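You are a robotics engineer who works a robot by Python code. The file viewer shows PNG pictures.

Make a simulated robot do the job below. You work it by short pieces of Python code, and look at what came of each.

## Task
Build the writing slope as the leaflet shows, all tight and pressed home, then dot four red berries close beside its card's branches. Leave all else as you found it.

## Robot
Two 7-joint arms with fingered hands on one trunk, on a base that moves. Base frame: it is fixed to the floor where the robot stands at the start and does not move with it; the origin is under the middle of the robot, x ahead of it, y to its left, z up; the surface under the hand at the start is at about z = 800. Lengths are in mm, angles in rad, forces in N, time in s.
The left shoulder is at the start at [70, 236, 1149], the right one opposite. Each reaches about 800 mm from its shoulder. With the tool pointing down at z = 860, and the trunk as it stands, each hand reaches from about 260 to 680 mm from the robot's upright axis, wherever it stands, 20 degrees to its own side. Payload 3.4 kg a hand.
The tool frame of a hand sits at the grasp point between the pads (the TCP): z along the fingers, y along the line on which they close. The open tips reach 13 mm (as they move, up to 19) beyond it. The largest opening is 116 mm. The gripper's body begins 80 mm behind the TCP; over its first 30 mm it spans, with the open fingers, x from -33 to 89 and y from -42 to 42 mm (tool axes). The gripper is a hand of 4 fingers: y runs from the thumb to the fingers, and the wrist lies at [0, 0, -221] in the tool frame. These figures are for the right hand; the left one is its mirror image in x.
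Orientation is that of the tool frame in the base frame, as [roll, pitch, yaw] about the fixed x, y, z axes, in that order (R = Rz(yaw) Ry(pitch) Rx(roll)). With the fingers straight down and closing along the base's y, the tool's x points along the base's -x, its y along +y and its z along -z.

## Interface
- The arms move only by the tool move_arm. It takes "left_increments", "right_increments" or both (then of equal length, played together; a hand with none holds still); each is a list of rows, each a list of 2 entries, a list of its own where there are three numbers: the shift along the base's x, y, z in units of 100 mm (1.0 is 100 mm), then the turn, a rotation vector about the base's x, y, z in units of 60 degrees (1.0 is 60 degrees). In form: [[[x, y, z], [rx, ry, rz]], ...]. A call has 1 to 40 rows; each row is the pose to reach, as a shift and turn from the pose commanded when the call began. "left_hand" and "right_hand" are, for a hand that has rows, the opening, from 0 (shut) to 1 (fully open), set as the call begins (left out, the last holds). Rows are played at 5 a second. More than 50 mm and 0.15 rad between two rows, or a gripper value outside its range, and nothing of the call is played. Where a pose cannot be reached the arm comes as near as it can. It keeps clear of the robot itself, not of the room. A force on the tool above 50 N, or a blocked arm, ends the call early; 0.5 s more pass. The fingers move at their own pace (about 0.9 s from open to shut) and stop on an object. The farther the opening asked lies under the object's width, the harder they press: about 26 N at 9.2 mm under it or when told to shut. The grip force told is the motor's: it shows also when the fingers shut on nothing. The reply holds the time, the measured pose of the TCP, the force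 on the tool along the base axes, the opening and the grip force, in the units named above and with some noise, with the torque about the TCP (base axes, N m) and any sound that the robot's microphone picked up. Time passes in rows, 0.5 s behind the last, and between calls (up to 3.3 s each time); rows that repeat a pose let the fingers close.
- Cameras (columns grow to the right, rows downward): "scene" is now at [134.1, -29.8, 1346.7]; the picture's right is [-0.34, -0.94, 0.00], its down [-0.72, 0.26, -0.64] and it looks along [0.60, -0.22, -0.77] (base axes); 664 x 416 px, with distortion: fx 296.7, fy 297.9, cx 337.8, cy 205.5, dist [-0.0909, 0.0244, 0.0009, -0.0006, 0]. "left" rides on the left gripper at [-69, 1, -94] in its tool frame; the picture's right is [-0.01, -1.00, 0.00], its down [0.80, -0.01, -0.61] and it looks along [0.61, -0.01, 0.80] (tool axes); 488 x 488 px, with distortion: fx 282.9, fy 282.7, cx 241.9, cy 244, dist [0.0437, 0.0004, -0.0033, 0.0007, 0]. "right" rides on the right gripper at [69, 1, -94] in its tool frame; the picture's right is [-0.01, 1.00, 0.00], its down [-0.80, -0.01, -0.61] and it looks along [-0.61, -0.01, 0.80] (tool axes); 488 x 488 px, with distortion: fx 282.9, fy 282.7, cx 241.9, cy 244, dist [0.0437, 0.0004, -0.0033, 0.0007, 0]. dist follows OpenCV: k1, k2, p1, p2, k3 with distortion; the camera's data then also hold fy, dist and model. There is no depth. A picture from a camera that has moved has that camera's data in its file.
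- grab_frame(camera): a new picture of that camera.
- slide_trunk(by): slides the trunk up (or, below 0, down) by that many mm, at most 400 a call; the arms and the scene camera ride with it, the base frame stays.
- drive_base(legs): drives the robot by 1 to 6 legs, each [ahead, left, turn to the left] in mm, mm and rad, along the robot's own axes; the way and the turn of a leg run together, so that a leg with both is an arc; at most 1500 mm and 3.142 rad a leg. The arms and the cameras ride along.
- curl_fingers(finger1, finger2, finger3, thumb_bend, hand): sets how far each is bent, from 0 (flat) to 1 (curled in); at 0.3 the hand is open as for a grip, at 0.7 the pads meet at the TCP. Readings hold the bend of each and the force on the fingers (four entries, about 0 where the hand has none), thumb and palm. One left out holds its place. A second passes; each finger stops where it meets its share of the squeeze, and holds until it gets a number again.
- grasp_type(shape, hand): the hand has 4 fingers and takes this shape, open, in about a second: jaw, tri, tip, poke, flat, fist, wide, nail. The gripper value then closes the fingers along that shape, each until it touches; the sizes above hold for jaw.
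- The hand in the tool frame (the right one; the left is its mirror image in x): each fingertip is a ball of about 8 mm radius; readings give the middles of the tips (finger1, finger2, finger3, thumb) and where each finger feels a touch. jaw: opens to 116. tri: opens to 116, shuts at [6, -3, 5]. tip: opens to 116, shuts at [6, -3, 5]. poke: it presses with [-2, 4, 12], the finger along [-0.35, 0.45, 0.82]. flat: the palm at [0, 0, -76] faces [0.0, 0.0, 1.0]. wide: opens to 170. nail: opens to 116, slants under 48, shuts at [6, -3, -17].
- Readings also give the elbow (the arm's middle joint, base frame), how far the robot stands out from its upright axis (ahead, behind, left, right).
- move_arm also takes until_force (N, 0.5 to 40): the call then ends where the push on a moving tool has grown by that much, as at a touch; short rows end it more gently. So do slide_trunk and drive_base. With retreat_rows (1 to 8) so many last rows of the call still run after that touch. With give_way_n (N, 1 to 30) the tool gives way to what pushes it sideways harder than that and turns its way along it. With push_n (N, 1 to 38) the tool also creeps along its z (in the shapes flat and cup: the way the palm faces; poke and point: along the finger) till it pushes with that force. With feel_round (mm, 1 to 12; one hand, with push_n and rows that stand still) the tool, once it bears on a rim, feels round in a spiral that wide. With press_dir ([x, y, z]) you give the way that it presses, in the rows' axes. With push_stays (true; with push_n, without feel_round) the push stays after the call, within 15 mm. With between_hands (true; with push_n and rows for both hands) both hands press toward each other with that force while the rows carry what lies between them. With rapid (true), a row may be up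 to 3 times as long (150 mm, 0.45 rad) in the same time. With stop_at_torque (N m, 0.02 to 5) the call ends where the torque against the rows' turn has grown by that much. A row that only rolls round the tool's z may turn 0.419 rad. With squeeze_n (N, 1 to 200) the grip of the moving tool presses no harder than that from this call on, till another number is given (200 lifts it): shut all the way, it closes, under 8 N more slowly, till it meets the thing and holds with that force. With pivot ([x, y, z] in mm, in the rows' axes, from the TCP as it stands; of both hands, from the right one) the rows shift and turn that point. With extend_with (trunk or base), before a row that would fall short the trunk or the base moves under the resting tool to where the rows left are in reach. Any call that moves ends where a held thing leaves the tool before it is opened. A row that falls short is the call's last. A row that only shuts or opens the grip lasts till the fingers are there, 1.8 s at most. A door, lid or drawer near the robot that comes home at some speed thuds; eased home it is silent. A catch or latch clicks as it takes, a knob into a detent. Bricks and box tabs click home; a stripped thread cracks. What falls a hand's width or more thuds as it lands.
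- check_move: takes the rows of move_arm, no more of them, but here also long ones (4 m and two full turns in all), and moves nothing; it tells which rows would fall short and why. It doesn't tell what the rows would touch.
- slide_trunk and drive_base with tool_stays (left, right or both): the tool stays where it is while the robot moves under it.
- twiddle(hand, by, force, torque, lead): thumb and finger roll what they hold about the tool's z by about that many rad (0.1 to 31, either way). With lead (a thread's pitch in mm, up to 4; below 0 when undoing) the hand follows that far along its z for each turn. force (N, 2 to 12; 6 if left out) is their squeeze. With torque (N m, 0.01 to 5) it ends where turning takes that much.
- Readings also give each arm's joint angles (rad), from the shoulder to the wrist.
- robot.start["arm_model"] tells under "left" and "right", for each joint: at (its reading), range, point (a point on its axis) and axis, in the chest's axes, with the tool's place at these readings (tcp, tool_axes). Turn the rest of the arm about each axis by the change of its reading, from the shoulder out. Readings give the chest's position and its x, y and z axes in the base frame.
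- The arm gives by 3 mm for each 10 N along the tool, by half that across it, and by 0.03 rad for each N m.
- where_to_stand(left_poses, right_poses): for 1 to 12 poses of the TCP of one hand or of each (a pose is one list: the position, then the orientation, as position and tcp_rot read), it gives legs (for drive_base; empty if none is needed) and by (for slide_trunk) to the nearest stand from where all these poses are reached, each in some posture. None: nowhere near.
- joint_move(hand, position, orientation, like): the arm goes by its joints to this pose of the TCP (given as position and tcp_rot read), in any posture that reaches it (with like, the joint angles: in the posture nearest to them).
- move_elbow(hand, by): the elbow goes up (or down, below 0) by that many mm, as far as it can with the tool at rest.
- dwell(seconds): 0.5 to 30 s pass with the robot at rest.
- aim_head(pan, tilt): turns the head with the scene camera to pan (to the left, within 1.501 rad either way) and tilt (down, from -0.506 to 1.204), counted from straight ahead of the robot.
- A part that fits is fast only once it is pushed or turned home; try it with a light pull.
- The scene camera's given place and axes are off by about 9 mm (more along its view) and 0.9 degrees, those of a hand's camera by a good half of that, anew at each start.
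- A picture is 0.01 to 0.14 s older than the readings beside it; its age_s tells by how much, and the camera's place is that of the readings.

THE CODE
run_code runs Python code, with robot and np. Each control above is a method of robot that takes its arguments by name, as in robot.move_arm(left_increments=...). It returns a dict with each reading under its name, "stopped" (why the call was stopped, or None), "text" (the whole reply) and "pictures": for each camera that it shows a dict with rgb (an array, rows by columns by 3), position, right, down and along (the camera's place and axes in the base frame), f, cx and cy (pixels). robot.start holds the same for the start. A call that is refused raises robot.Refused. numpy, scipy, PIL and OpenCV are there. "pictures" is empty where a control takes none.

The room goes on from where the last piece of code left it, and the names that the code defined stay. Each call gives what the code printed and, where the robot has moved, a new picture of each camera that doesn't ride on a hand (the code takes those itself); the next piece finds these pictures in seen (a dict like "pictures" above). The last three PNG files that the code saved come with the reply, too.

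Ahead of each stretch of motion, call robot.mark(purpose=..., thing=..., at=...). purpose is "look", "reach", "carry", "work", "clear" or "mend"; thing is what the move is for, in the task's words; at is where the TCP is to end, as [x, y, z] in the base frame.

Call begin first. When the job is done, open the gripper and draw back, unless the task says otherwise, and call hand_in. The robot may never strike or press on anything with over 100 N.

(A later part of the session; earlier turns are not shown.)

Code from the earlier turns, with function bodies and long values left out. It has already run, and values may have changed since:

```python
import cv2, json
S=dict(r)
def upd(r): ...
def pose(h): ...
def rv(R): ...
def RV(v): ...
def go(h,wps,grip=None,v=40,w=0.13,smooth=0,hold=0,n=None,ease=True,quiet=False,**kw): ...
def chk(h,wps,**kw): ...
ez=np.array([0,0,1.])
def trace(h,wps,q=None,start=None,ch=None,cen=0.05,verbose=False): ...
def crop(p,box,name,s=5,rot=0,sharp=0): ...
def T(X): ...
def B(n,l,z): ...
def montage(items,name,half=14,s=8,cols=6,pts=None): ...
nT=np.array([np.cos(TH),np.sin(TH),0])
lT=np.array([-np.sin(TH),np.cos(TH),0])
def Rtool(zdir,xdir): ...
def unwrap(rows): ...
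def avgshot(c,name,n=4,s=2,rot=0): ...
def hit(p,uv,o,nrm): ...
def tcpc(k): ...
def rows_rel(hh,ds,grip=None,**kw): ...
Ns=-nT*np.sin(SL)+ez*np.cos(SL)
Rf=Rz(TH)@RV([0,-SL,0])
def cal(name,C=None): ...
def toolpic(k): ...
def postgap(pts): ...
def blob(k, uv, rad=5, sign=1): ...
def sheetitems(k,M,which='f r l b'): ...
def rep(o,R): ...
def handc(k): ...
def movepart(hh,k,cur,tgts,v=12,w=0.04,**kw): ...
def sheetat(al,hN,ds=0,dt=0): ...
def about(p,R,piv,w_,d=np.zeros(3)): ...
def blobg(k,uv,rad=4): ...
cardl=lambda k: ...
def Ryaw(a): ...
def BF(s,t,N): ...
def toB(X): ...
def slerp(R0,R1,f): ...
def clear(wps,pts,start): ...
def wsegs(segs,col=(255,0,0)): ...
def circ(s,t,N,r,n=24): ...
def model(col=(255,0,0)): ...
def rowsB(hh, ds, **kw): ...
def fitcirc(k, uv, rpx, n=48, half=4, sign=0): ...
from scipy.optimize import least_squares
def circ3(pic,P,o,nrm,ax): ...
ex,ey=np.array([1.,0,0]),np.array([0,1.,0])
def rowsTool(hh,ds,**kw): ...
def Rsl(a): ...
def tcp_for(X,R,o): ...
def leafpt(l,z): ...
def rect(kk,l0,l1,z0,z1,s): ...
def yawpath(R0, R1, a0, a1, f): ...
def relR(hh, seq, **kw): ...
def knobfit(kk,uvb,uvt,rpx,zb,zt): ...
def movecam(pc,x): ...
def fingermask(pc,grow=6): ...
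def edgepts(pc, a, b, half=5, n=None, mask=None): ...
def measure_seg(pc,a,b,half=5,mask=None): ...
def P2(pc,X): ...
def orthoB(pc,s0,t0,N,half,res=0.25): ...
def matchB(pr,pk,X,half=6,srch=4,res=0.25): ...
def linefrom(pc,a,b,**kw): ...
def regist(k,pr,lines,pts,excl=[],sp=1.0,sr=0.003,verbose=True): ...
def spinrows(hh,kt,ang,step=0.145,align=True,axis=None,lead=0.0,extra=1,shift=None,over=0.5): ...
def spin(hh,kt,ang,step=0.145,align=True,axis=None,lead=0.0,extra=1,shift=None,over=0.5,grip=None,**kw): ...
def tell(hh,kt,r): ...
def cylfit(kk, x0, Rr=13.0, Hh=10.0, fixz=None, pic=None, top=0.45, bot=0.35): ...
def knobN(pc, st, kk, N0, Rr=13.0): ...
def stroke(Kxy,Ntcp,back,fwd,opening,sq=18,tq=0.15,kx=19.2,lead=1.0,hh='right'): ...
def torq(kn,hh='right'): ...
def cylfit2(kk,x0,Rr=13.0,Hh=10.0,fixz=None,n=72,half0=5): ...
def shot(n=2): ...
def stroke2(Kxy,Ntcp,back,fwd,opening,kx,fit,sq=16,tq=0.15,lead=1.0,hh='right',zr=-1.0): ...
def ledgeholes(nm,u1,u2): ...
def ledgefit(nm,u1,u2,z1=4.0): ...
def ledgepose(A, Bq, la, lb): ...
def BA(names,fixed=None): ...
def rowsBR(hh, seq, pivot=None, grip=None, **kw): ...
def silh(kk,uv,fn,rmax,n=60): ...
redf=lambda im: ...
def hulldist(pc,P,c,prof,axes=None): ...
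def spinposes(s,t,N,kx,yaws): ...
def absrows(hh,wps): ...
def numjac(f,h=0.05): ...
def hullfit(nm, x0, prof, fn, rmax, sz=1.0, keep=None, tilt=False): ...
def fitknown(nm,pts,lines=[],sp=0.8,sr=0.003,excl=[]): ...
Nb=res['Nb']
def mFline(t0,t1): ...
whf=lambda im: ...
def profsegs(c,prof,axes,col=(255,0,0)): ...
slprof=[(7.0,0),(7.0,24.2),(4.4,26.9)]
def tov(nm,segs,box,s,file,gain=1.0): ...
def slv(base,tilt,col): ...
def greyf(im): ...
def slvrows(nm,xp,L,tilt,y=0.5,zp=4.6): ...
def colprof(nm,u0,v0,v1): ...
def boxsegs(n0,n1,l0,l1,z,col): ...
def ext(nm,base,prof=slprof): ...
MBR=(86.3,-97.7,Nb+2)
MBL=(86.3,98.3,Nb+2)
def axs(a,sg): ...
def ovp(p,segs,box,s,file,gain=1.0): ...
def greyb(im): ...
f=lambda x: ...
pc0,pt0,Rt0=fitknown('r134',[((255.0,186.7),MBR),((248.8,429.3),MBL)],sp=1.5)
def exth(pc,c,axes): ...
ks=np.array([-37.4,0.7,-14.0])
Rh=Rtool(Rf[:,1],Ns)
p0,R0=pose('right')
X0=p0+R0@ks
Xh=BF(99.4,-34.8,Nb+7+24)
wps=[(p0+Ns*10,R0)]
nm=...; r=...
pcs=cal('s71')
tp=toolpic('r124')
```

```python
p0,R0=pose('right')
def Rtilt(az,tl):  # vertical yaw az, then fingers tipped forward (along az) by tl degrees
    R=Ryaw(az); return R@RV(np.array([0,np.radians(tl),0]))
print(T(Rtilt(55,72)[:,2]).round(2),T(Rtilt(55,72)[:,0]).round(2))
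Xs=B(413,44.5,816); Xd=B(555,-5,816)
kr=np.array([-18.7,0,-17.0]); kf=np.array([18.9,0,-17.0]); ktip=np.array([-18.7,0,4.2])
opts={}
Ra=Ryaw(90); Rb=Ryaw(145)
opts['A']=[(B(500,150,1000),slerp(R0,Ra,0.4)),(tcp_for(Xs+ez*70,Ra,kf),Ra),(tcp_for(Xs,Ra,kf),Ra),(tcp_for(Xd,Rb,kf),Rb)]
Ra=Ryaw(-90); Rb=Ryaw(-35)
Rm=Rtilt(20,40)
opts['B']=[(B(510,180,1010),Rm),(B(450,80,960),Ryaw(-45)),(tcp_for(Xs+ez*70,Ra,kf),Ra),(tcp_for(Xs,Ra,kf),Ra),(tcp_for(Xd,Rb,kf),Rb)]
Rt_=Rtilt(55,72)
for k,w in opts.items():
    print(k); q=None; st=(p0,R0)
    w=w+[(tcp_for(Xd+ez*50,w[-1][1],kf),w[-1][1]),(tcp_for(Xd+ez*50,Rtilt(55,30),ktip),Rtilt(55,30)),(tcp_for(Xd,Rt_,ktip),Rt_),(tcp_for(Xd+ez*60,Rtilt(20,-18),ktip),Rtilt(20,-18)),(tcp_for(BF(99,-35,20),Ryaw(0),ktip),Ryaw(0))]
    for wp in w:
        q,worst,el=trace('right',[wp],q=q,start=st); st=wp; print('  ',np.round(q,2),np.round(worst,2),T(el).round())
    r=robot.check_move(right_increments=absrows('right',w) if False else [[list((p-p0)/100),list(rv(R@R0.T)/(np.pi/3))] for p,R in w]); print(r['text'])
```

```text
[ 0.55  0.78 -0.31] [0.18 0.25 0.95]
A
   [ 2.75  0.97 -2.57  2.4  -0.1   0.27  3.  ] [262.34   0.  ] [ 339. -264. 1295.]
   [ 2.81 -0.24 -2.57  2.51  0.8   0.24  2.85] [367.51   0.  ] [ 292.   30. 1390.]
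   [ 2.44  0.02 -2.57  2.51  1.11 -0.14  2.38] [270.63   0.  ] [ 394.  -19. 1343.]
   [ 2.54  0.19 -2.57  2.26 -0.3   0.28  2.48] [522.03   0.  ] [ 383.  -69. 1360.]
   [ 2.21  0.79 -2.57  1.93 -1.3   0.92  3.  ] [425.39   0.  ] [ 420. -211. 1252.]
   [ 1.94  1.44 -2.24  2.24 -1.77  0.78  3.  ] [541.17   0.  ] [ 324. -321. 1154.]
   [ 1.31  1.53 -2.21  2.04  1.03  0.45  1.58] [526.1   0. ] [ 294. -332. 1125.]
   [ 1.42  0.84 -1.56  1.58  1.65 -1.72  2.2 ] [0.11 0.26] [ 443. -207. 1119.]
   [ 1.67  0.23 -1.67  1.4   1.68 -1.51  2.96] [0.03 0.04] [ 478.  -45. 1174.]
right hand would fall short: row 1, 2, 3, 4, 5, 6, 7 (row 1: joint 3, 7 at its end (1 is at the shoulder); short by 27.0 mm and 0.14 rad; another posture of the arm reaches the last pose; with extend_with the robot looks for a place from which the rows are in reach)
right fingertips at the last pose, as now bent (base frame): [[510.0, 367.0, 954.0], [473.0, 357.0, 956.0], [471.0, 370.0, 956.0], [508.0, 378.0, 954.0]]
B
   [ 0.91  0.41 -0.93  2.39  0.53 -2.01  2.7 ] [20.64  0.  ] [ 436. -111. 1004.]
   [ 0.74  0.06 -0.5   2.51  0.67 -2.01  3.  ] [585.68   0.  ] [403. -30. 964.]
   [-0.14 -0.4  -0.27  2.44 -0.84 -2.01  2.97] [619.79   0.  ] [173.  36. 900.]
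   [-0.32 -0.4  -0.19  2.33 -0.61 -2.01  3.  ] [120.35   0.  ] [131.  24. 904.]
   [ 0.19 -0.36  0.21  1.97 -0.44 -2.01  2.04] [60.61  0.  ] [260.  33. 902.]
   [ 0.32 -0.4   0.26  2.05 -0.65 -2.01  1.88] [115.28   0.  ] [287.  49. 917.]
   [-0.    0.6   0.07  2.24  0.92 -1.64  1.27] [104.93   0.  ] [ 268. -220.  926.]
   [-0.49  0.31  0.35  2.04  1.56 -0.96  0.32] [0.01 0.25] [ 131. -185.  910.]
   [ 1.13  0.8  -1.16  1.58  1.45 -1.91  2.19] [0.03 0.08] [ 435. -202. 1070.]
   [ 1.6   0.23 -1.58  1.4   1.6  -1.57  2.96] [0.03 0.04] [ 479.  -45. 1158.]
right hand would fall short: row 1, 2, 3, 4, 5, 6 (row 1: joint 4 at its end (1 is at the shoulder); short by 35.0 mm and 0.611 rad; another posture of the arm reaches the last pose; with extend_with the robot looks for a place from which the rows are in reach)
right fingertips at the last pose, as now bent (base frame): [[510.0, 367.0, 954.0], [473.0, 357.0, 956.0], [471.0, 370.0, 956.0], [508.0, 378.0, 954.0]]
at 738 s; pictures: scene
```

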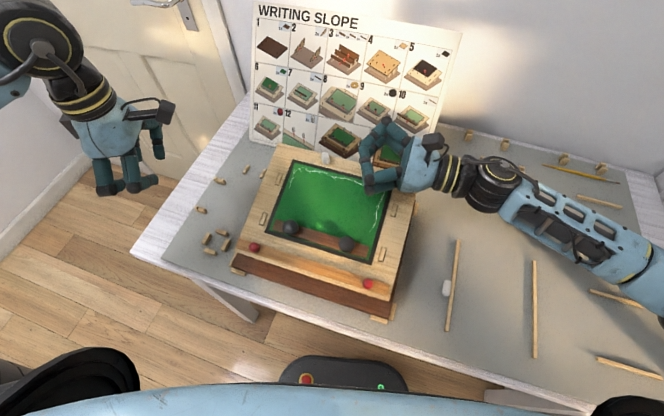

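```python
p0,R0=pose('right'); Rold=tcpc('r136')[1]
Ra=Ryaw(-90)
wv=rv(Ra@R0.T); wo=rv(Rold@R0.T); print(T(wv).round(2),T(wo).round(2))
def back(f):
    return RV(rv(Ra@Rold.T)*f)@RV(wo*f)@R0
def run(w,q=None,st=None,show=True):
    st=st or pose('right')
    for wp in w:
        q,worst,el=trace('right',[wp],q=q,start=st); st=wp
        if show: print('  ',np.round(q,2),np.round(worst,2),T(el).round(),'wrist',T(wp[0]-wp[1][:,2]*221).round())
    return q,st
w1=[(B(530,225,1010),back(0.15)),(B(505,160,1005),back(0.45)),(B(460,90,960),back(0.75)),(tcp_for(Xs+ez*60,Ra,kf),Ra),(tcp_for(Xs,Ra,kf),Ra)]
q1,st1=run(w1)
for az,Xd in ((55,B(555,-5,816)),(40,B(560,-10,816)),(70,B(555,0,816))):
    print(az); Rb=Ryaw(az-90)
    w2=[(tcp_for(Xd,Rb,kf),Rb),(tcp_for(Xd+ez*50,Ryaw(az-60),kf),Ryaw(az-60)),(tcp_for(Xd+ez*50,Rtilt(az,30),ktip),Rtilt(az,30)),(tcp_for(Xd,Rtilt(az,72),ktip),Rtilt(az,72)),(tcp_for(Xd+ez*30,Rtilt(az-15,20),ktip),Rtilt(az-15,20)),(tcp_for(Xd+ez*60,Rtilt(20,-18),ktip),Rtilt(20,-18)),(tcp_for(BF(99,-35,20),Ryaw(0),ktip),Ryaw(0))]
    run(w2,q1,st1)
r=chk('right',w1,v=40,w=0.14)
```

```text
[-0.27 -2.08  2.08] [-0.42 -2.16  2.12]
   [ 1.23  0.93 -1.5   1.74 -0.23  0.82  2.47] [0.03 0.35] [ 423. -230. 1090.] wrist [ 596.   15. 1034.]
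   [ 1.53  0.83 -1.63  1.55 -0.53  1.4   2.12] [0.01 0.57] [ 447. -203. 1141.] wrist [ 644.   28. 1114.]
   [ 1.67  0.92 -1.67  1.93 -1.02  1.52  1.77] [0.01 0.49] [ 434. -225. 1166.] wrist [ 559.   53. 1154.]
   [ 1.52  0.97 -1.8   2.42 -1.8   1.41  1.71] [0.02 0.09] [ 426. -236. 1134.] wrist [ 413.   63. 1080.]
   [ 1.34  0.93 -1.85  2.34 -2.    1.34  1.7 ] [0.02 0.13] [ 425. -231. 1100.] wrist [ 413.   63. 1020.]
55
   [ 1.29  1.05 -1.66  1.97 -1.84  1.32  0.23] [0.02 0.19] [ 406. -255. 1103.] wrist [ 540.    6. 1020.]
   [ 1.35  1.12 -1.59  2.06 -1.75  1.43 -0.31] [0.01 0.45] [ 395. -269. 1119.] wrist [ 536.   -3. 1070.]
   [ 1.17  1.46 -1.43  2.24 -1.81  0.87 -1.5 ] [0.01 0.26] [ 319. -322. 1131.] wrist [ 500.  -84. 1070.]
   [ 0.65  1.54 -1.54  2.04 -2.15 -0.44 -1.53] [0.07 0.25] [ 290. -333. 1121.] wrist [ 435. -176.  903.]
   [ 0.99  1.29 -1.24  2.19 -1.98  1.15 -1.12] [13.53  0.24] [ 351. -301. 1102.] wrist [ 509.  -43. 1064.]
   [ 1.4   0.84 -1.54  1.58 -1.5   1.73 -0.95] [0.01 0.28] [ 443. -208. 1117.] wrist [ 637.   25. 1084.]
   [ 1.69  0.23 -1.7   1.4  -1.44  1.49 -0.19] [0.01 0.31] [ 477.  -44. 1179.] wrist [ 561.  248. 1158.]
40
   [ 1.31  1.04 -1.68  1.94 -1.82  1.31  0.47] [0.02 0.2 ] [ 408. -253. 1105.] wrist [ 548.    4. 1020.]
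   [ 1.36  1.11 -1.59  2.03 -1.75  1.43 -0.06] [0.01 0.48] [ 397. -267. 1119.] wrist [ 542.   -4. 1070.]
   [ 1.19  1.46 -1.47  2.29 -2.02  0.91 -1.09] [0.02 0.22] [ 321. -321. 1131.] wrist [ 486.  -72. 1070.]
   [ 1.5   1.66 -2.51  2.51 -2.86  0.69  0.45] [589.51   0.  ] [ 259. -341. 1127.] wrist [ 400. -144.  903.]
   [ 1.37  1.28 -1.66  2.2  -2.03  1.13 -0.76] [388.82   0.  ] [ 363. -297. 1127.] wrist [ 506.  -35. 1064.]
   [ 1.5   0.84 -1.67  1.56 -1.44  1.68 -0.97] [0.01 0.33] [ 445. -207. 1133.] wrist [ 642.   20. 1084.]
   [ 1.7   0.22 -1.72  1.4  -1.42  1.48 -0.19] [0.01 0.36] [ 477.  -44. 1182.] wrist [ 561.  248. 1158.]
70
   [ 1.28  1.05 -1.65  1.98 -1.84  1.32 -0.02] [0.02 0.19] [ 405. -256. 1102.] wrist [ 537.    6. 1020.]
   [ 1.35  1.12 -1.58  2.06 -1.75  1.43 -0.57] [0.01 0.45] [ 395. -269. 1118.] wrist [ 536.   -3. 1070.]
   [ 1.16  1.43 -1.4   2.15 -1.58  0.9  -1.91] [0.01 0.32] [ 327. -318. 1128.] wrist [ 522.  -91. 1070.]
   [-0.34  1.33 -0.32  1.86 -0.19  0.56 -3.  ] [249.42   0.  ] [ 266. -329. 1072.] wrist [ 484. -196.  903.]
   [ 0.43  1.12 -0.59  2.14 -1.99  1.34 -1.53] [0.05 0.01] [ 335. -289. 1039.] wrist [ 521.  -49. 1064.]
   [ 1.31  0.82 -1.42  1.57 -1.56  1.79 -0.94] [0.02 0.21] [ 442. -204. 1101.] wrist [ 637.   30. 1084.]
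   [ 1.68  0.23 -1.69  1.4  -1.45  1.5  -0.18] [0.01 0.27] [ 478.  -44. 1176.] wrist [ 561.  248. 1158.]
24 rows: every row is in reach
right fingertips at the last pose, as now bent (base frame): [[386.0, 135.0, 816.0], [376.0, 172.0, 818.0], [389.0, 175.0, 818.0], [397.0, 138.0, 816.0]]
at 738 s; pictures: scene
```

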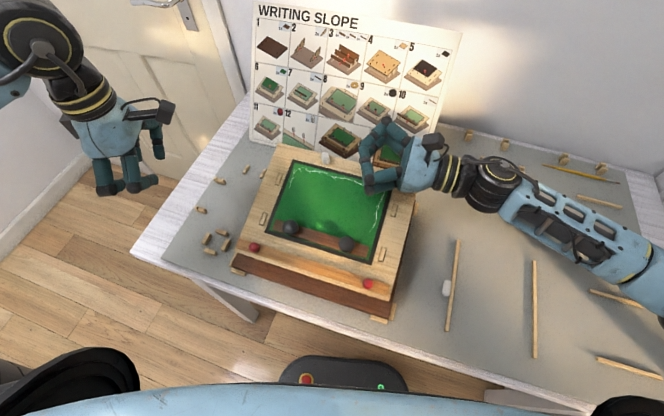

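```python
w1=[(B(530,225,1010),back(0.15)),(B(505,160,1005),back(0.45)),(B(460,90,960),back(0.75)),(tcp_for(Xs+ez*65,Ra,kf),Ra),(tcp_for(Xs+ez*30,Ra,kf),Ra)]
robot.mark(purpose='mend',thing='fallen white sleeve',at=[float(v) for v in tcp_for(Xs,Ra,kf)])
r=go('right',w1,v=40,w=0.14,grip=0.33,smooth=1,hold=2)
nm=shot(5); print(nm); crop(cal(nm),(170,110,320,260),'c.png',s=6)
```

```text
right p [388.8, 153.1, 828.3] rot [3.139, 0.0, -1.34] F [0.7, 0.1, -1.1] M [0.01, 0.0, 0.03] open 38.4 grip 0.1 
   ff [0.1, 0.0, 0.0, 0.0, 0.0, 0.0] q [1.121, 0.972, -1.527, 2.4, -1.984, 1.534, 1.651] elb [454.3, -145.9, 1072.5]
  > left_mean force: [0.38, -0.08, 0.08]
  > right_mean force: [0.07, 0.01, -0.84]
  > right joints allow a turn about the tool's z of: [1.396, -4.712]
r138
at 743 s; pictures: scene, r138.png, c.png
```

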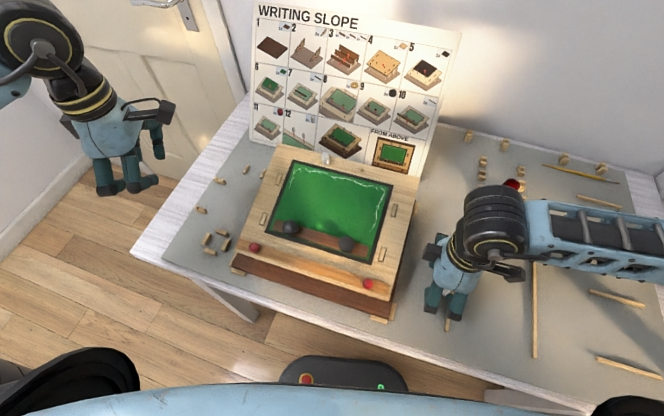

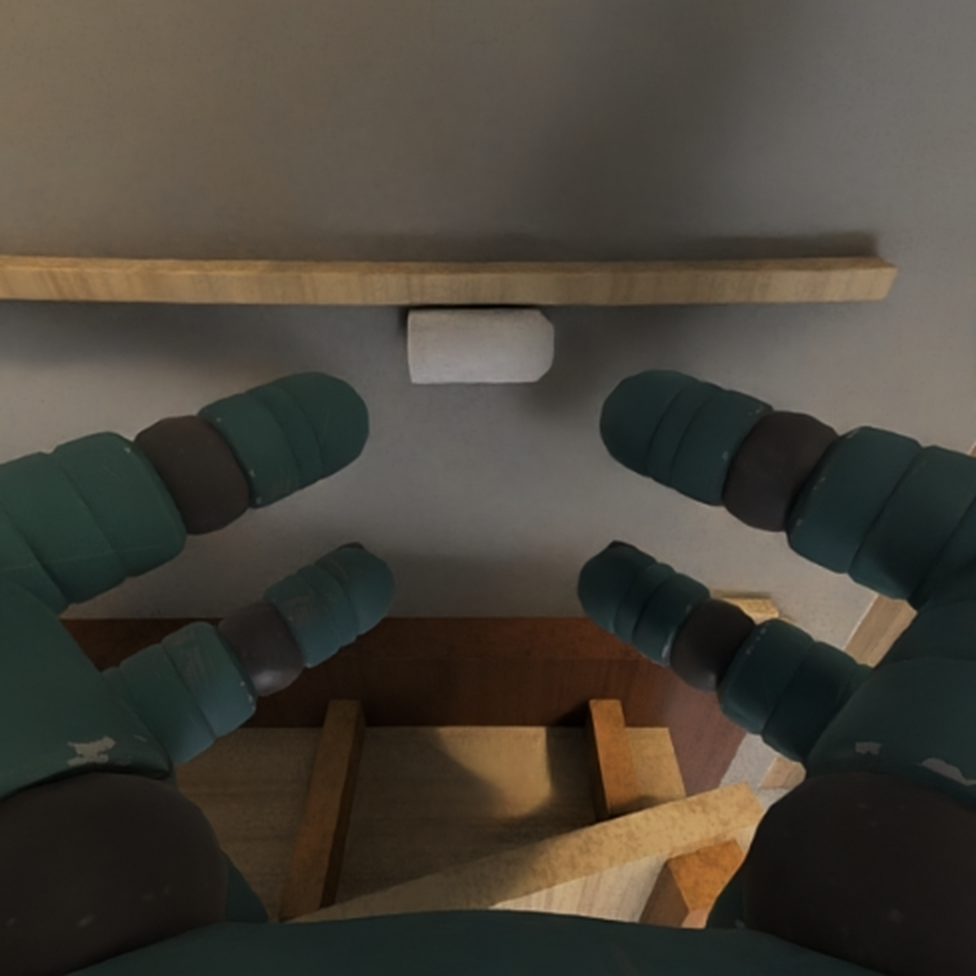

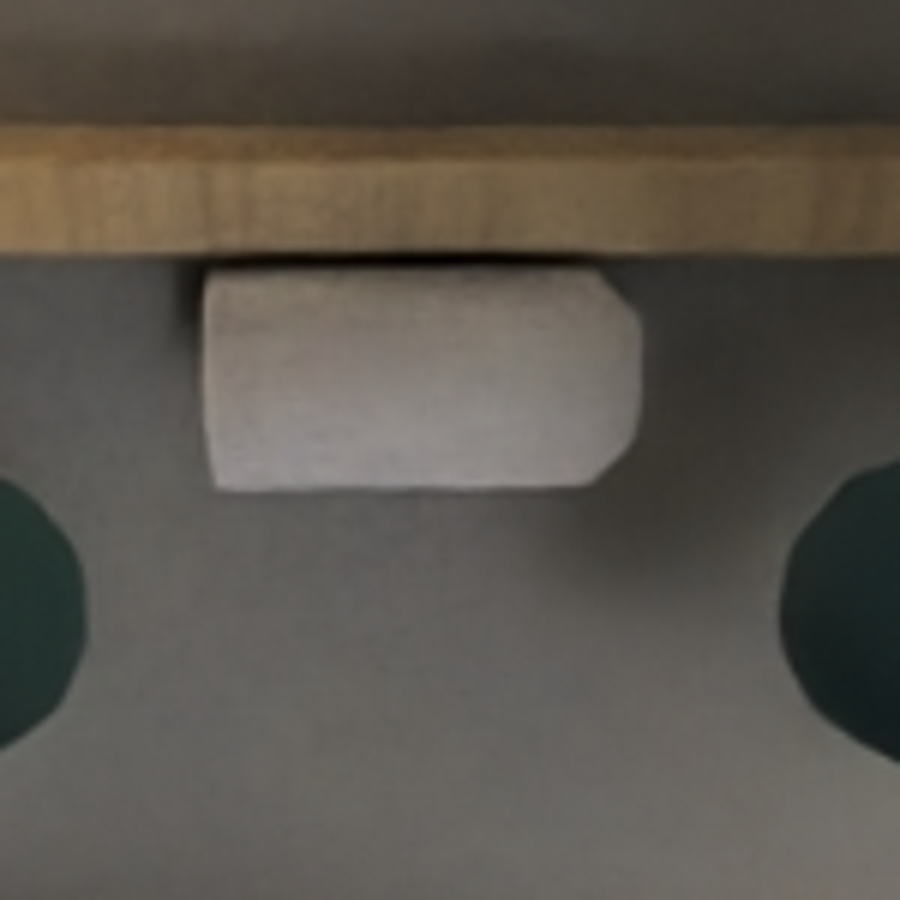

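```python
pc=cal('r138'); pt,Rt=tcpc('r138'); print('tcp',T(pt).round(1))
def axT(a): 
    e3=-(np.cos(a)*nT+np.sin(a)*lT); return (ez,np.cross(e3,ez),e3)   # a: azimuth of the open end
P=silh('r138',(240.5,173),lambda im:cv2.GaussianBlur(im[...,2],(0,0),0.5),45,n=90)
f=lambda x:hulldist(pc,P,B(x[0],x[1],816),slprof,axT(x[2]*0.01))
s_=least_squares(f,[426,44,0],loss='soft_l1',f_scale=0.3,jac=numjac(f)); xs=s_.x; print(xs.round(2),np.mean(abs(s_.fun)).round(2))
f2=lambda x:hulldist(pc,P,B(x[0],x[1],x[3]),slprof,axT(x[2]*0.01))
s2=least_squares(f2,np.r_[xs,816],loss='soft_l1',f_scale=0.3,jac=numjac(f2)); print(s2.x.round(2),np.mean(abs(s2.fun)).round(2))
print('batten top edges',T(hit(pc,(240,136),B(0,0,816),ez)).round(1),T(hit(pc,(240,152),B(0,0,816),ez)).round(1),'foot',T(hit(pc,(240,130.5),B(0,0,809),ez)).round(1))
ovp(pc,profsegs(B(xs[0],xs[1],816),slprof,axT(xs[2]*0.01)),(190,140,290,210),10,'o.png',1.3);
C=B(xs[0],xs[1],816)+axT(xs[2]*0.01)[2]*13.45; print('centre in tool',(Rt.T@(C-pt)).round(1))
```

```text
tcp [413.1  61.4 829.2]
[427.28  43.56   1.37] 0.38
[427.33  43.9    1.4  815.22] 0.35
batten top edges [413.8  29.5 816. ] [413.9  35.2 816. ] foot [413.9  29.6 809. ]
centre in tool [18.  -0.6 13.2]
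at 743 s; pictures: o.png
```

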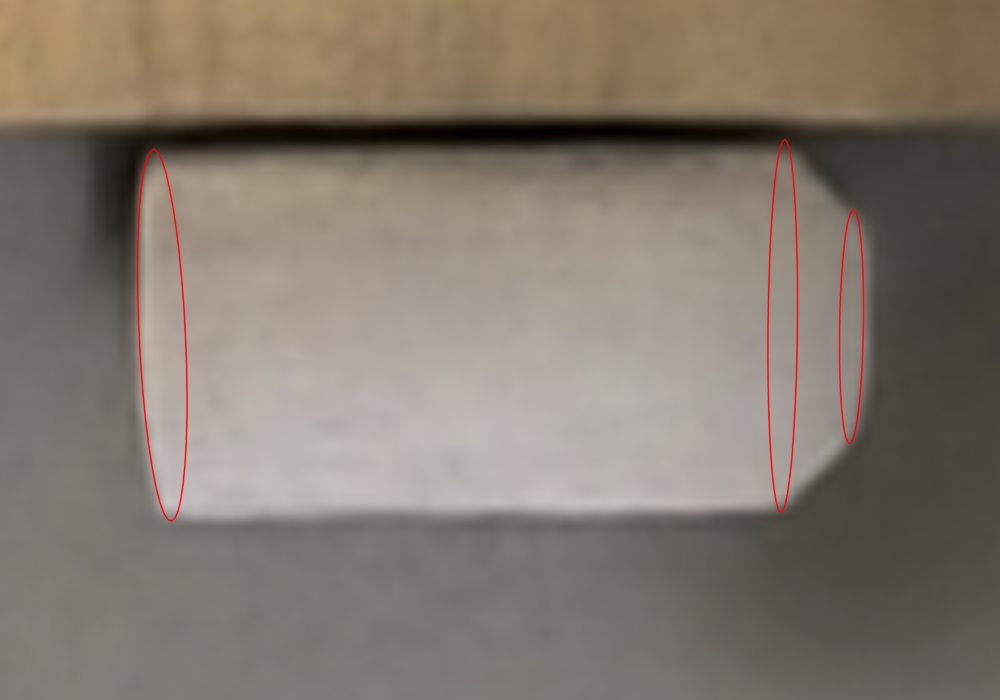

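```python
p0,R0=pose('right')
def cm(w):
    rows=unwrap([[list((p-p0)/100),list(rv(R@R0.T)/(np.pi/3))] for p,R in w])
    r=robot.check_move(right_increments=rows); return r['text'].split('\n')[0]
for az,Xd in ((55,B(555,-5,816)),(60,B(555,-5,816)),(50,B(555,-5,816)),(45,B(570,-5,816)),(65,B(555,0,816)),(80,B(570,70,816))):
    Rb=Ryaw(az-90); d=B(np.cos(np.radians(az)),np.sin(np.radians(az)),0)
    w2=[(tcp_for(Xd,Rb,kf),Rb),(tcp_for(Xd+ez*50,Ryaw(az-60),kf),Ryaw(az-60)),(tcp_for(Xd+ez*50,Rtilt(az-25,15),ktip),Rtilt(az-25,15)),(tcp_for(Xd+ez*50,Rtilt(az,40),ktip),Rtilt(az,40)),(tcp_for(Xd+ez*25,Rtilt(az,70),ktip),Rtilt(az,70)),(tcp_for(Xd,Rtilt(az,70),ktip),Rtilt(az,70)),(tcp_for(Xd+ez*15,Rtilt(az,45),ktip),Rtilt(az,45)),(tcp_for(Xd+ez*30,Rtilt(az-15,20),ktip),Rtilt(az-15,20)),(tcp_for(Xd+ez*60,Rtilt(20,-18),ktip),Rtilt(20,-18)),(tcp_for(BF(99,-35,40),Rtilt(0,-5),ktip),Rtilt(0,-5))]
    print(az,T(Xd),cm(w2))
```

```text
55 [555.  -5. 816.] every row is in reach
60 [555.  -5. 816.] right hand would fall short: row 5, 6, 7 (row 5: joint 7 at its end (1 is at the shoulder); short by 8.0 mm and 0.227 rad; another posture of the arm reaches the last pose; with extend_with the robot looks for a place from which the rows are in reach)
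50 [555.  -5. 816.] right hand would fall short: row 5, 6, 7 (row 5: joint 3, 5 at its end (1 is at the shoulder); short by 6.0 mm and 0.14 rad; another posture of the arm reaches the last pose; with extend_with the robot looks for a place from which the rows are in reach)
45 [570.  -5. 816.] right hand would fall short: row 5, 6, 7 (row 5: joint 5 at its end (1 is at the shoulder); short by 11.0 mm and 0.279 rad; another posture of the arm reaches the last pose; with extend_with the robot looks for a place from which the rows are in reach)
65 [555.   0. 816.] right hand would fall short: row 5, 6, 7 (row 5: joint 7 at its end (1 is at the shoulder); short by 9.0 mm and 0.227 rad; another posture of the arm reaches the last pose; with extend_with the robot looks for a place from which the rows are in reach)
80 [570.  70. 816.] every row is in reach
at 743 s; pictures: scene
```

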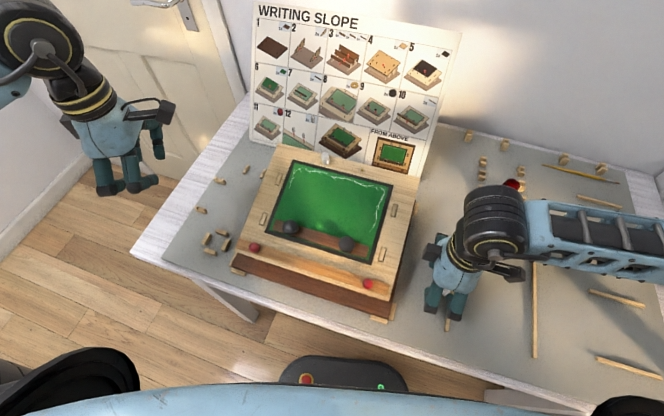

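```python
dx,dy=-1.3,-0.6
r=rowsTool('right',[(dx,dy,7),(dx,dy,15),(dx,dy,21),(dx,dy,24.5),(dx,dy,26),(dx,dy,27),(dx,dy,28),(dx,dy,29),(dx,dy,30)],until_force=2)
nm=shot(3); crop(cal(nm),(170,150,320,300),'c.png',s=6)
tp=toolpic(nm); print(nm,P2(tp,np.array([[18.9,0,-15.5],[18.9,0,-17.2]])))
```

```text
STOPPED: stopped in row 8 (right hand): the force on the tool changed by as much as was asked; the commanded pose now lies on the row's line, as far along as the tool got
right p [388.5, 156.8, 801.9] rot [3.141, -0.002, -1.34] F [-0.3, -1.4, 1.1] M [-0.01, -0.03, 0.0] open 37.6 grip 0.0 
   ff [0.0, 0.0, 0.0, 0.0, 1.2, 0.0] q [1.072, 0.944, -1.567, 2.344, -2.063, 1.492, 1.642] elb [451.3, -138.1, 1062.7]
  > right_touch: [-, -, -, [19.4, -25.2, -6.9]]
  > right joints allow a turn about the tool's z of: [1.396, -4.712]
  > stopped in row 8 (right hand): the force on the tool changed by as much as was asked; the commanded pose now lies on the row's line, as far along as the tool got
   T [413.8  65.8 801.9] F(T) [-0.6 -1.3  1.1] M(T) [-0.02 -0.03  0.  ]
r139 [[241.679 208.427]
 [241.679 211.267]]
at 745 s; pictures: scene, r139.png, c.png
```

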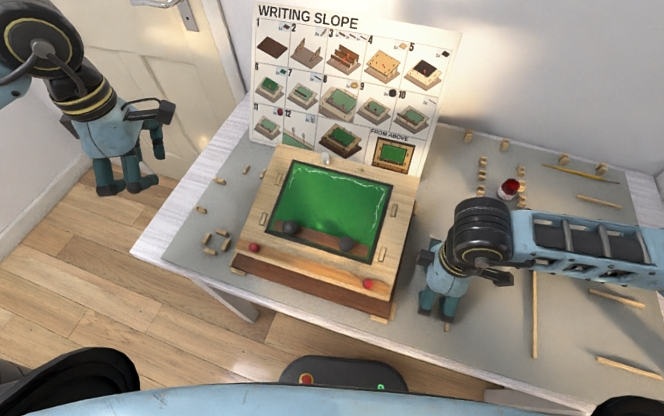

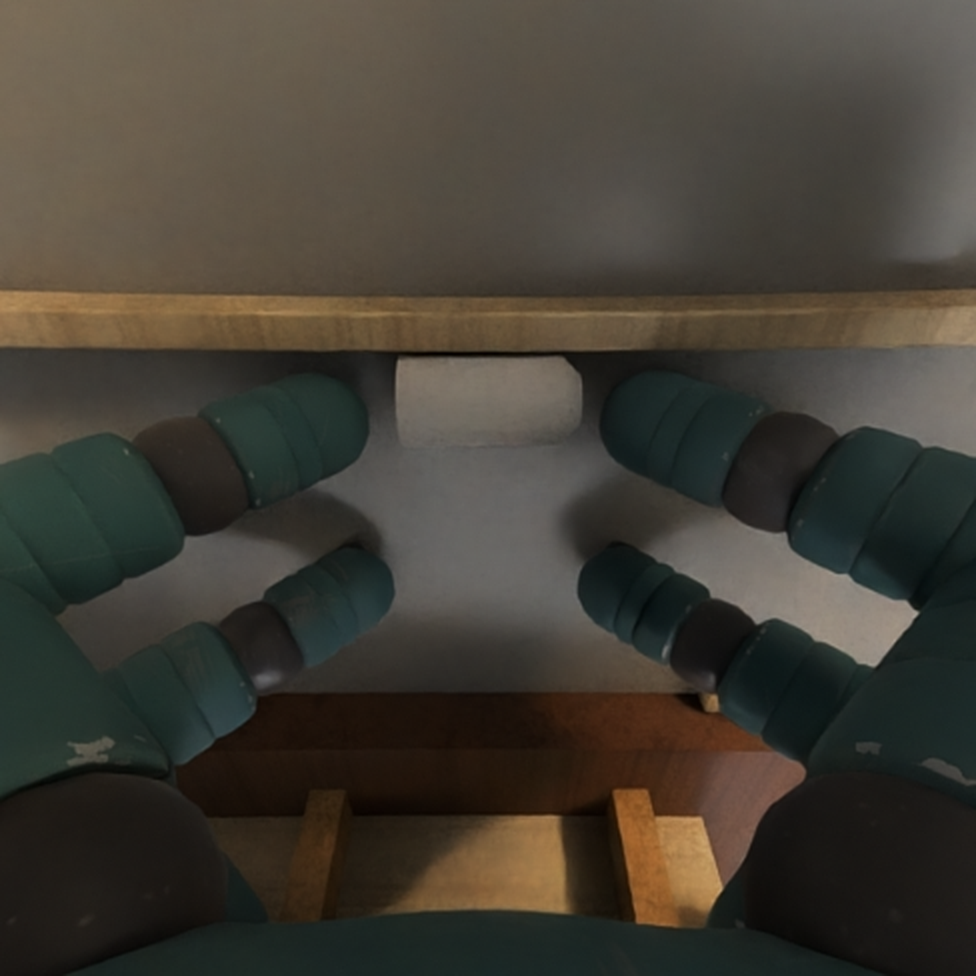

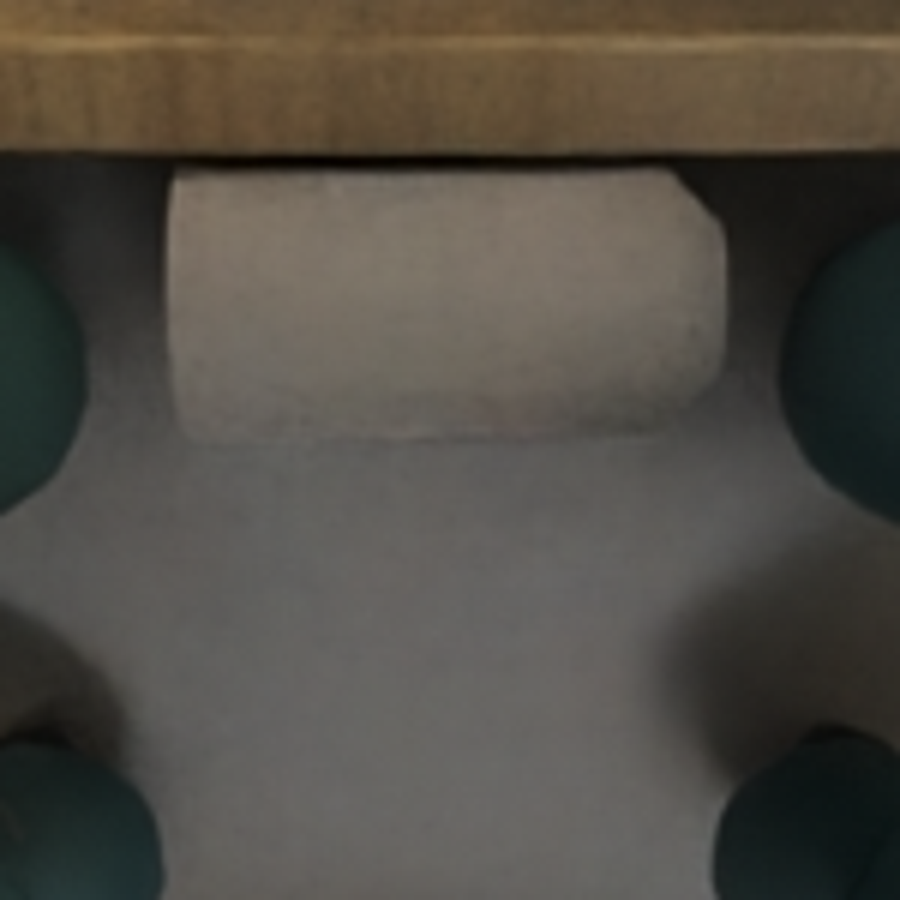

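```python
r=rowsTool('right',[(1.2,0.6,-0.8),(2.2,0.8,-0.5),(2.2,0.8,0),(2.2,0.8,0)])
nm=shot(3); tp=toolpic(nm)
col=cal(nm)['rgb'][175:235,235:246].mean((1,2)); print(np.round(col).astype(int).tolist())
r=rowsTool('right',[(0,0,0)]*6,grip=0.0,squeeze_n=6,push_n=3)
print(S['right_touch'],S['right_fingertips'])
nm=shot(3); crop(cal(nm),(170,150,320,300),'c.png',s=6)
```

```text
right p [387.7, 154.4, 801.4] rot [3.139, -0.002, -1.34] F [-0.3, -0.2, -0.1] M [-0.01, 0.01, 0.0] open 37.5 grip 0.1 
   ff [0.0, 0.1, 0.0, 0.1, 0.0, 0.0] q [1.07, 0.953, -1.567, 2.351, -2.063, 1.491, 1.641] elb [451.7, -141.0, 1062.2]
  > right joints allow a turn about the tool's z of: [1.396, -4.712]
   T [412.4  63.6 801.4] F(T) [-0.3 -0.1 -0.1] M(T) [-0.01  0.01  0.  ]
[73, 73, 72, 70, 61, 27, 7, 23, 51, 93, 100, 100, 100, 100, 103, 105, 107, 108, 108, 109, 110, 110, 110, 110, 110, 110, 109, 108, 109, 110, 109, 109, 108, 108, 108, 108, 108, 108, 108, 107, 105, 105, 105, 105, 104, 101, 97, 94, 96, 96, 95, 92, 90, 92, 92, 93, 93, 93, 92, 93]
right p [388.0, 155.7, 799.5] rot [3.141, -0.002, -1.34] F [-0.3, -0.5, 3.4] M [-0.06, -0.06, -0.01] open 15.6 grip 6.1 
   ff [6.2, 0.0, 0.0, 0.0, 7.5, 0.0] q [1.065, 0.951, -1.573, 2.346, -2.072, 1.487, 1.641] elb [450.0, -140.8, 1061.1]
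  > left_mean force: [-0.18, 0.09, -0.09]
  > right_mean force: [-0.08, 0.44, 2.09]
  > right_touch: [[18.4, 14.4, -16.9], -, -, [18.9, -15.2, -16.0]]
  > right joints allow a turn about the tool's z of: [1.396, -4.887]
   T [413.   64.8 799.5] F(T) [-0.4 -0.4  3.4] M(T) [-0.07 -0.05 -0.01]
[[18.4, 14.4, -16.9], None, None, [18.9, -15.2, -16.0]] [[18.4, 18.3, -17.9], [-18.4, 7.2, -19.1], [-19.1, -6.5, -19.2], [19.1, -18.8, -18.4]]
at 749 s; pictures: scene, r140.png, r141.png, c.png
```

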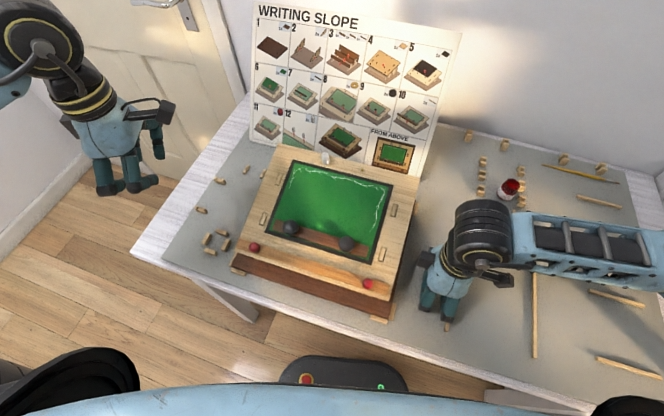

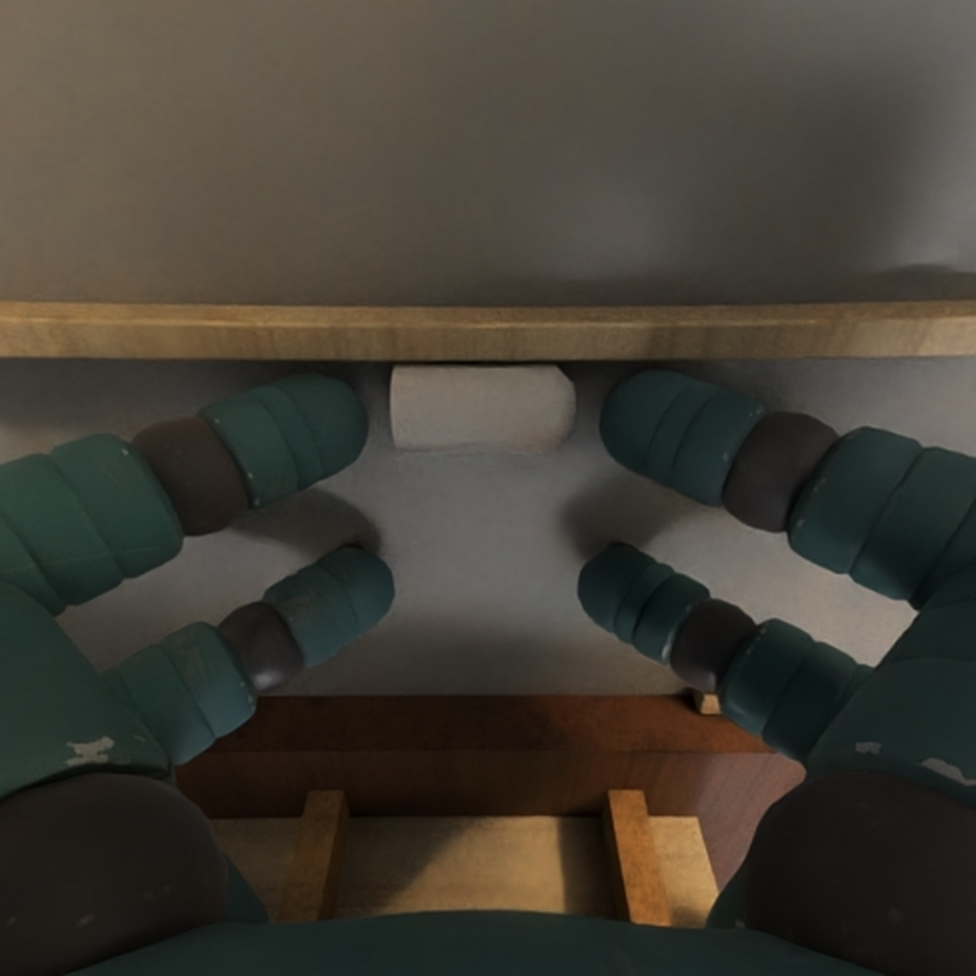

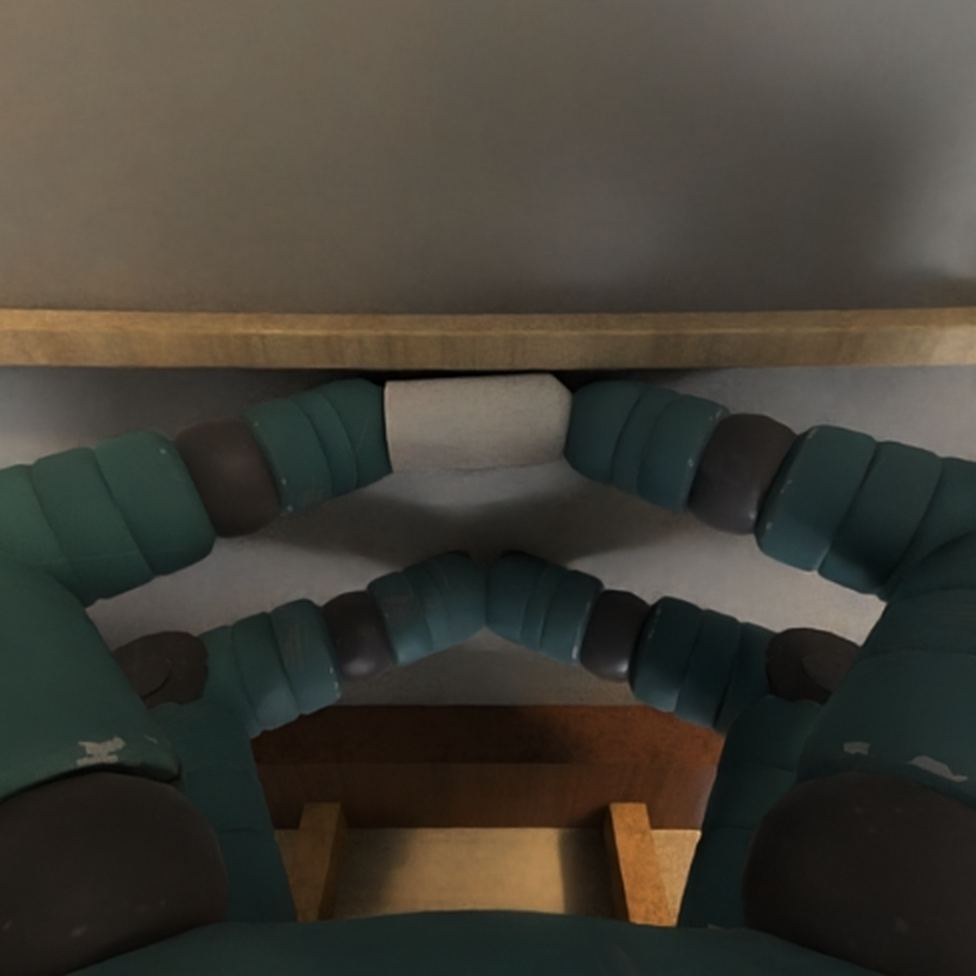

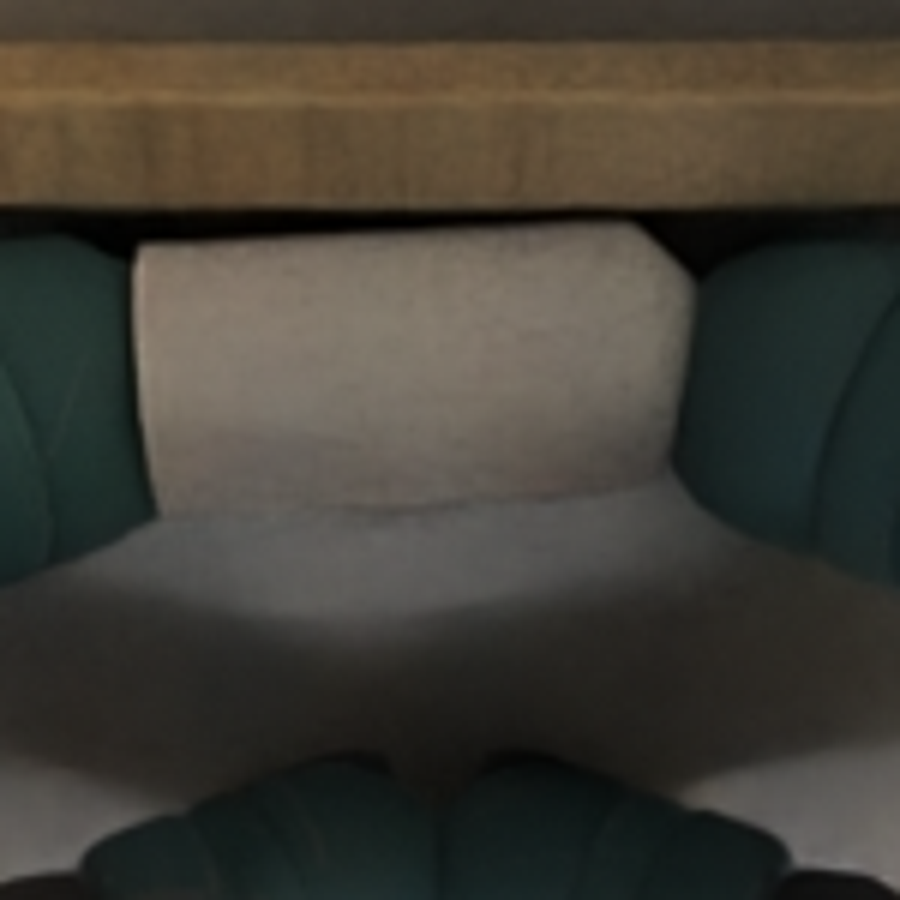

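```python
p0,R0=pose('right'); az=55; Rb=Ryaw(az-90); Xd=B(490,-28,816)
kf=np.array([18.9,0,-16.5]); pd=tcp_for(Xd,Rb,kf)
robot.mark(purpose='mend',thing='fallen white sleeve',at=[float(v) for v in pd])
wps=[(p0+ez*8,R0),(p0+ez*19,R0),(tcp_for(B(450,5,835),Ryaw(-62),kf),Ryaw(-62)),(pd+ez*19,Rb),(pd+ez*6,Rb)]
r=go('right',wps,v=14,w=0.11,hold=1)
if S['right_finger forces'][0]>2:
    r=rows_rel('right',[(0,0,-1.5*i) for i in range(1,8)],until_force=1.5)
nm=shot(3); print(nm)
```

```text
right p [466.9, 89.3, 804.4] rot [-3.14, 0.003, -0.388] F [0.4, 0.2, 0.0] M [-0.01, -0.01, 0.0] open 15.5 grip 6.0 
   ff [4.6, 0.0, 0.0, 0.0, 5.0, 0.1] q [1.133, 1.239, -1.559, 2.262, -1.943, 1.354, 0.332] elb [423.2, -204.3, 1101.1]
  > right_touch: [[17.9, 12.9, -18.7], -, -, [17.9, -14.2, -19.0]]
  > right joints allow a turn about the tool's z of: [2.618, -3.316]
STOPPED: stopped in row 6 (right hand): the force on the tool changed by as much as was asked; the commanded pose now lies on the row's line, as far along as the tool got
right p [464.7, 90.7, 800.0] rot [-3.139, 0.002, -0.388] F [0.4, -0.3, 0.9] M [-0.01, -0.02, -0.02] open 15.6 grip 6.2 
   ff [5.3, 0.0, 0.1, 0.0, 6.3, 0.0] q [1.122, 1.236, -1.562, 2.257, -1.957, 1.346, 0.335] elb [422.9, -203.8, 1100.2]
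  > right_touch: [[17.6, 14.0, -17.7], -, -, [18.4, -12.8, -17.0]]
  > right joints allow a turn about the tool's z of: [2.618, -3.316]
  > stopped in row 6 (right hand): the force on the tool changed by as much as was asked; the commanded pose now lies on the row's line, as far along as the tool got
   T [473.2 -15.7 800. ] F(T) [ 0.3 -0.4  0.9] M(T) [-0.01 -0.02 -0.02]
r142
at 755 s; pictures: scene, r142.png
```

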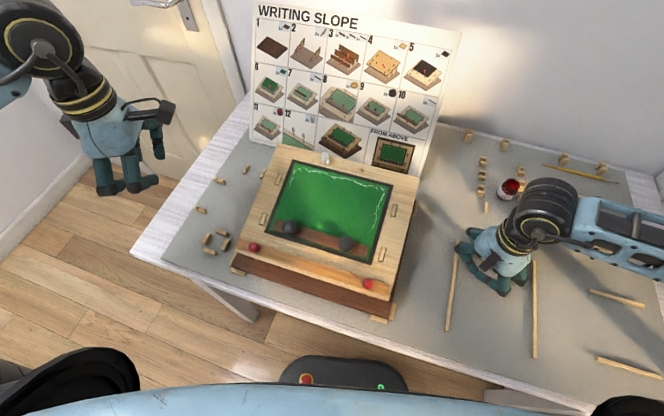

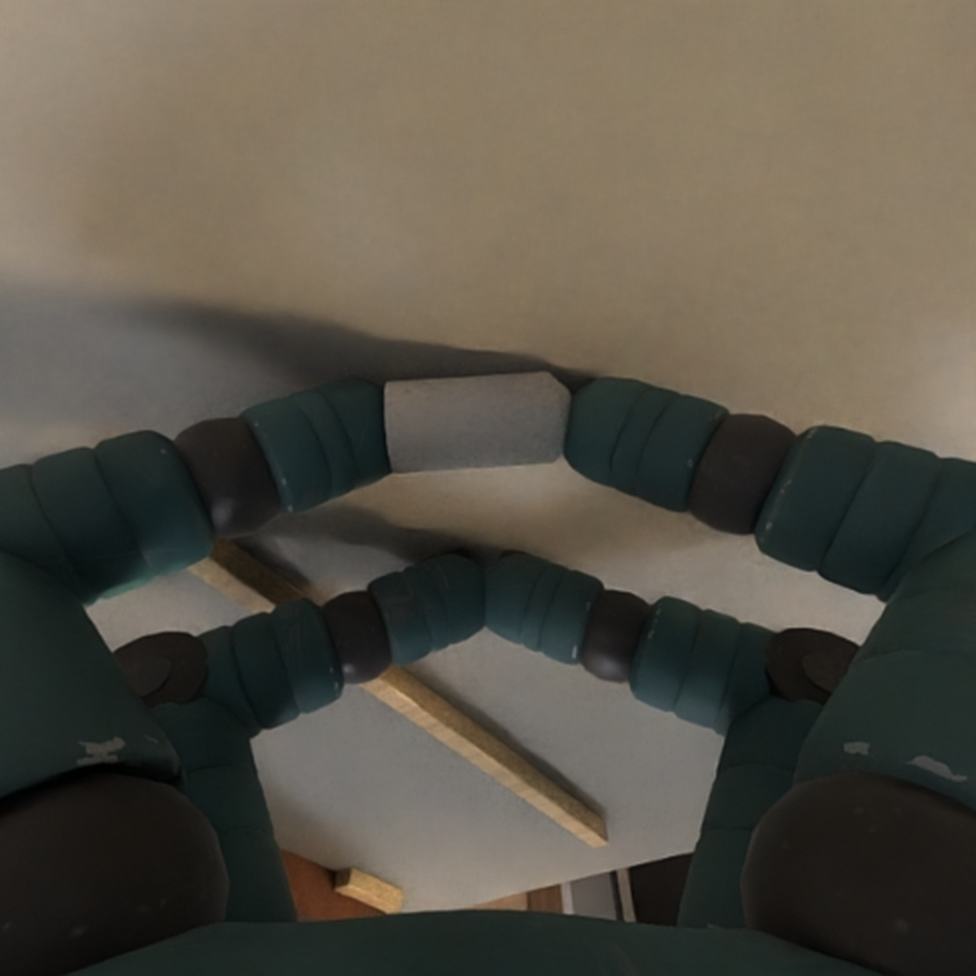

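```python
r=rows_rel('right',[(0,0,0.4),(0,0,1.2),(0,0,1.8),(0,0,9),(0,0,19)],grip=0.31)
nm=shot(3); pc=cal(nm); print(nm); crop(pc,(170,120,320,270),'c.png',s=6)
```

```text
right p [465.1, 89.2, 819.2] rot [-3.139, 0.003, -0.388] F [-0.9, 0.2, 0.7] M [0.04, -0.01, 0.02] open 34.9 grip 0.0 
   ff [0.0, 0.0, 0.1, 0.1, 0.0, 0.0] q [1.152, 1.255, -1.529, 2.286, -1.908, 1.388, 0.33] elb [421.0, -206.8, 1103.9]
  > right joints allow a turn about the tool's z of: [2.618, -3.316]
   T [473.3 -17.3 819.2] F(T) [-0.8  0.4  0.7] M(T) [ 0.04 -0.02  0.02]
r143
at 757 s; pictures: scene, r143.png, c.png
```

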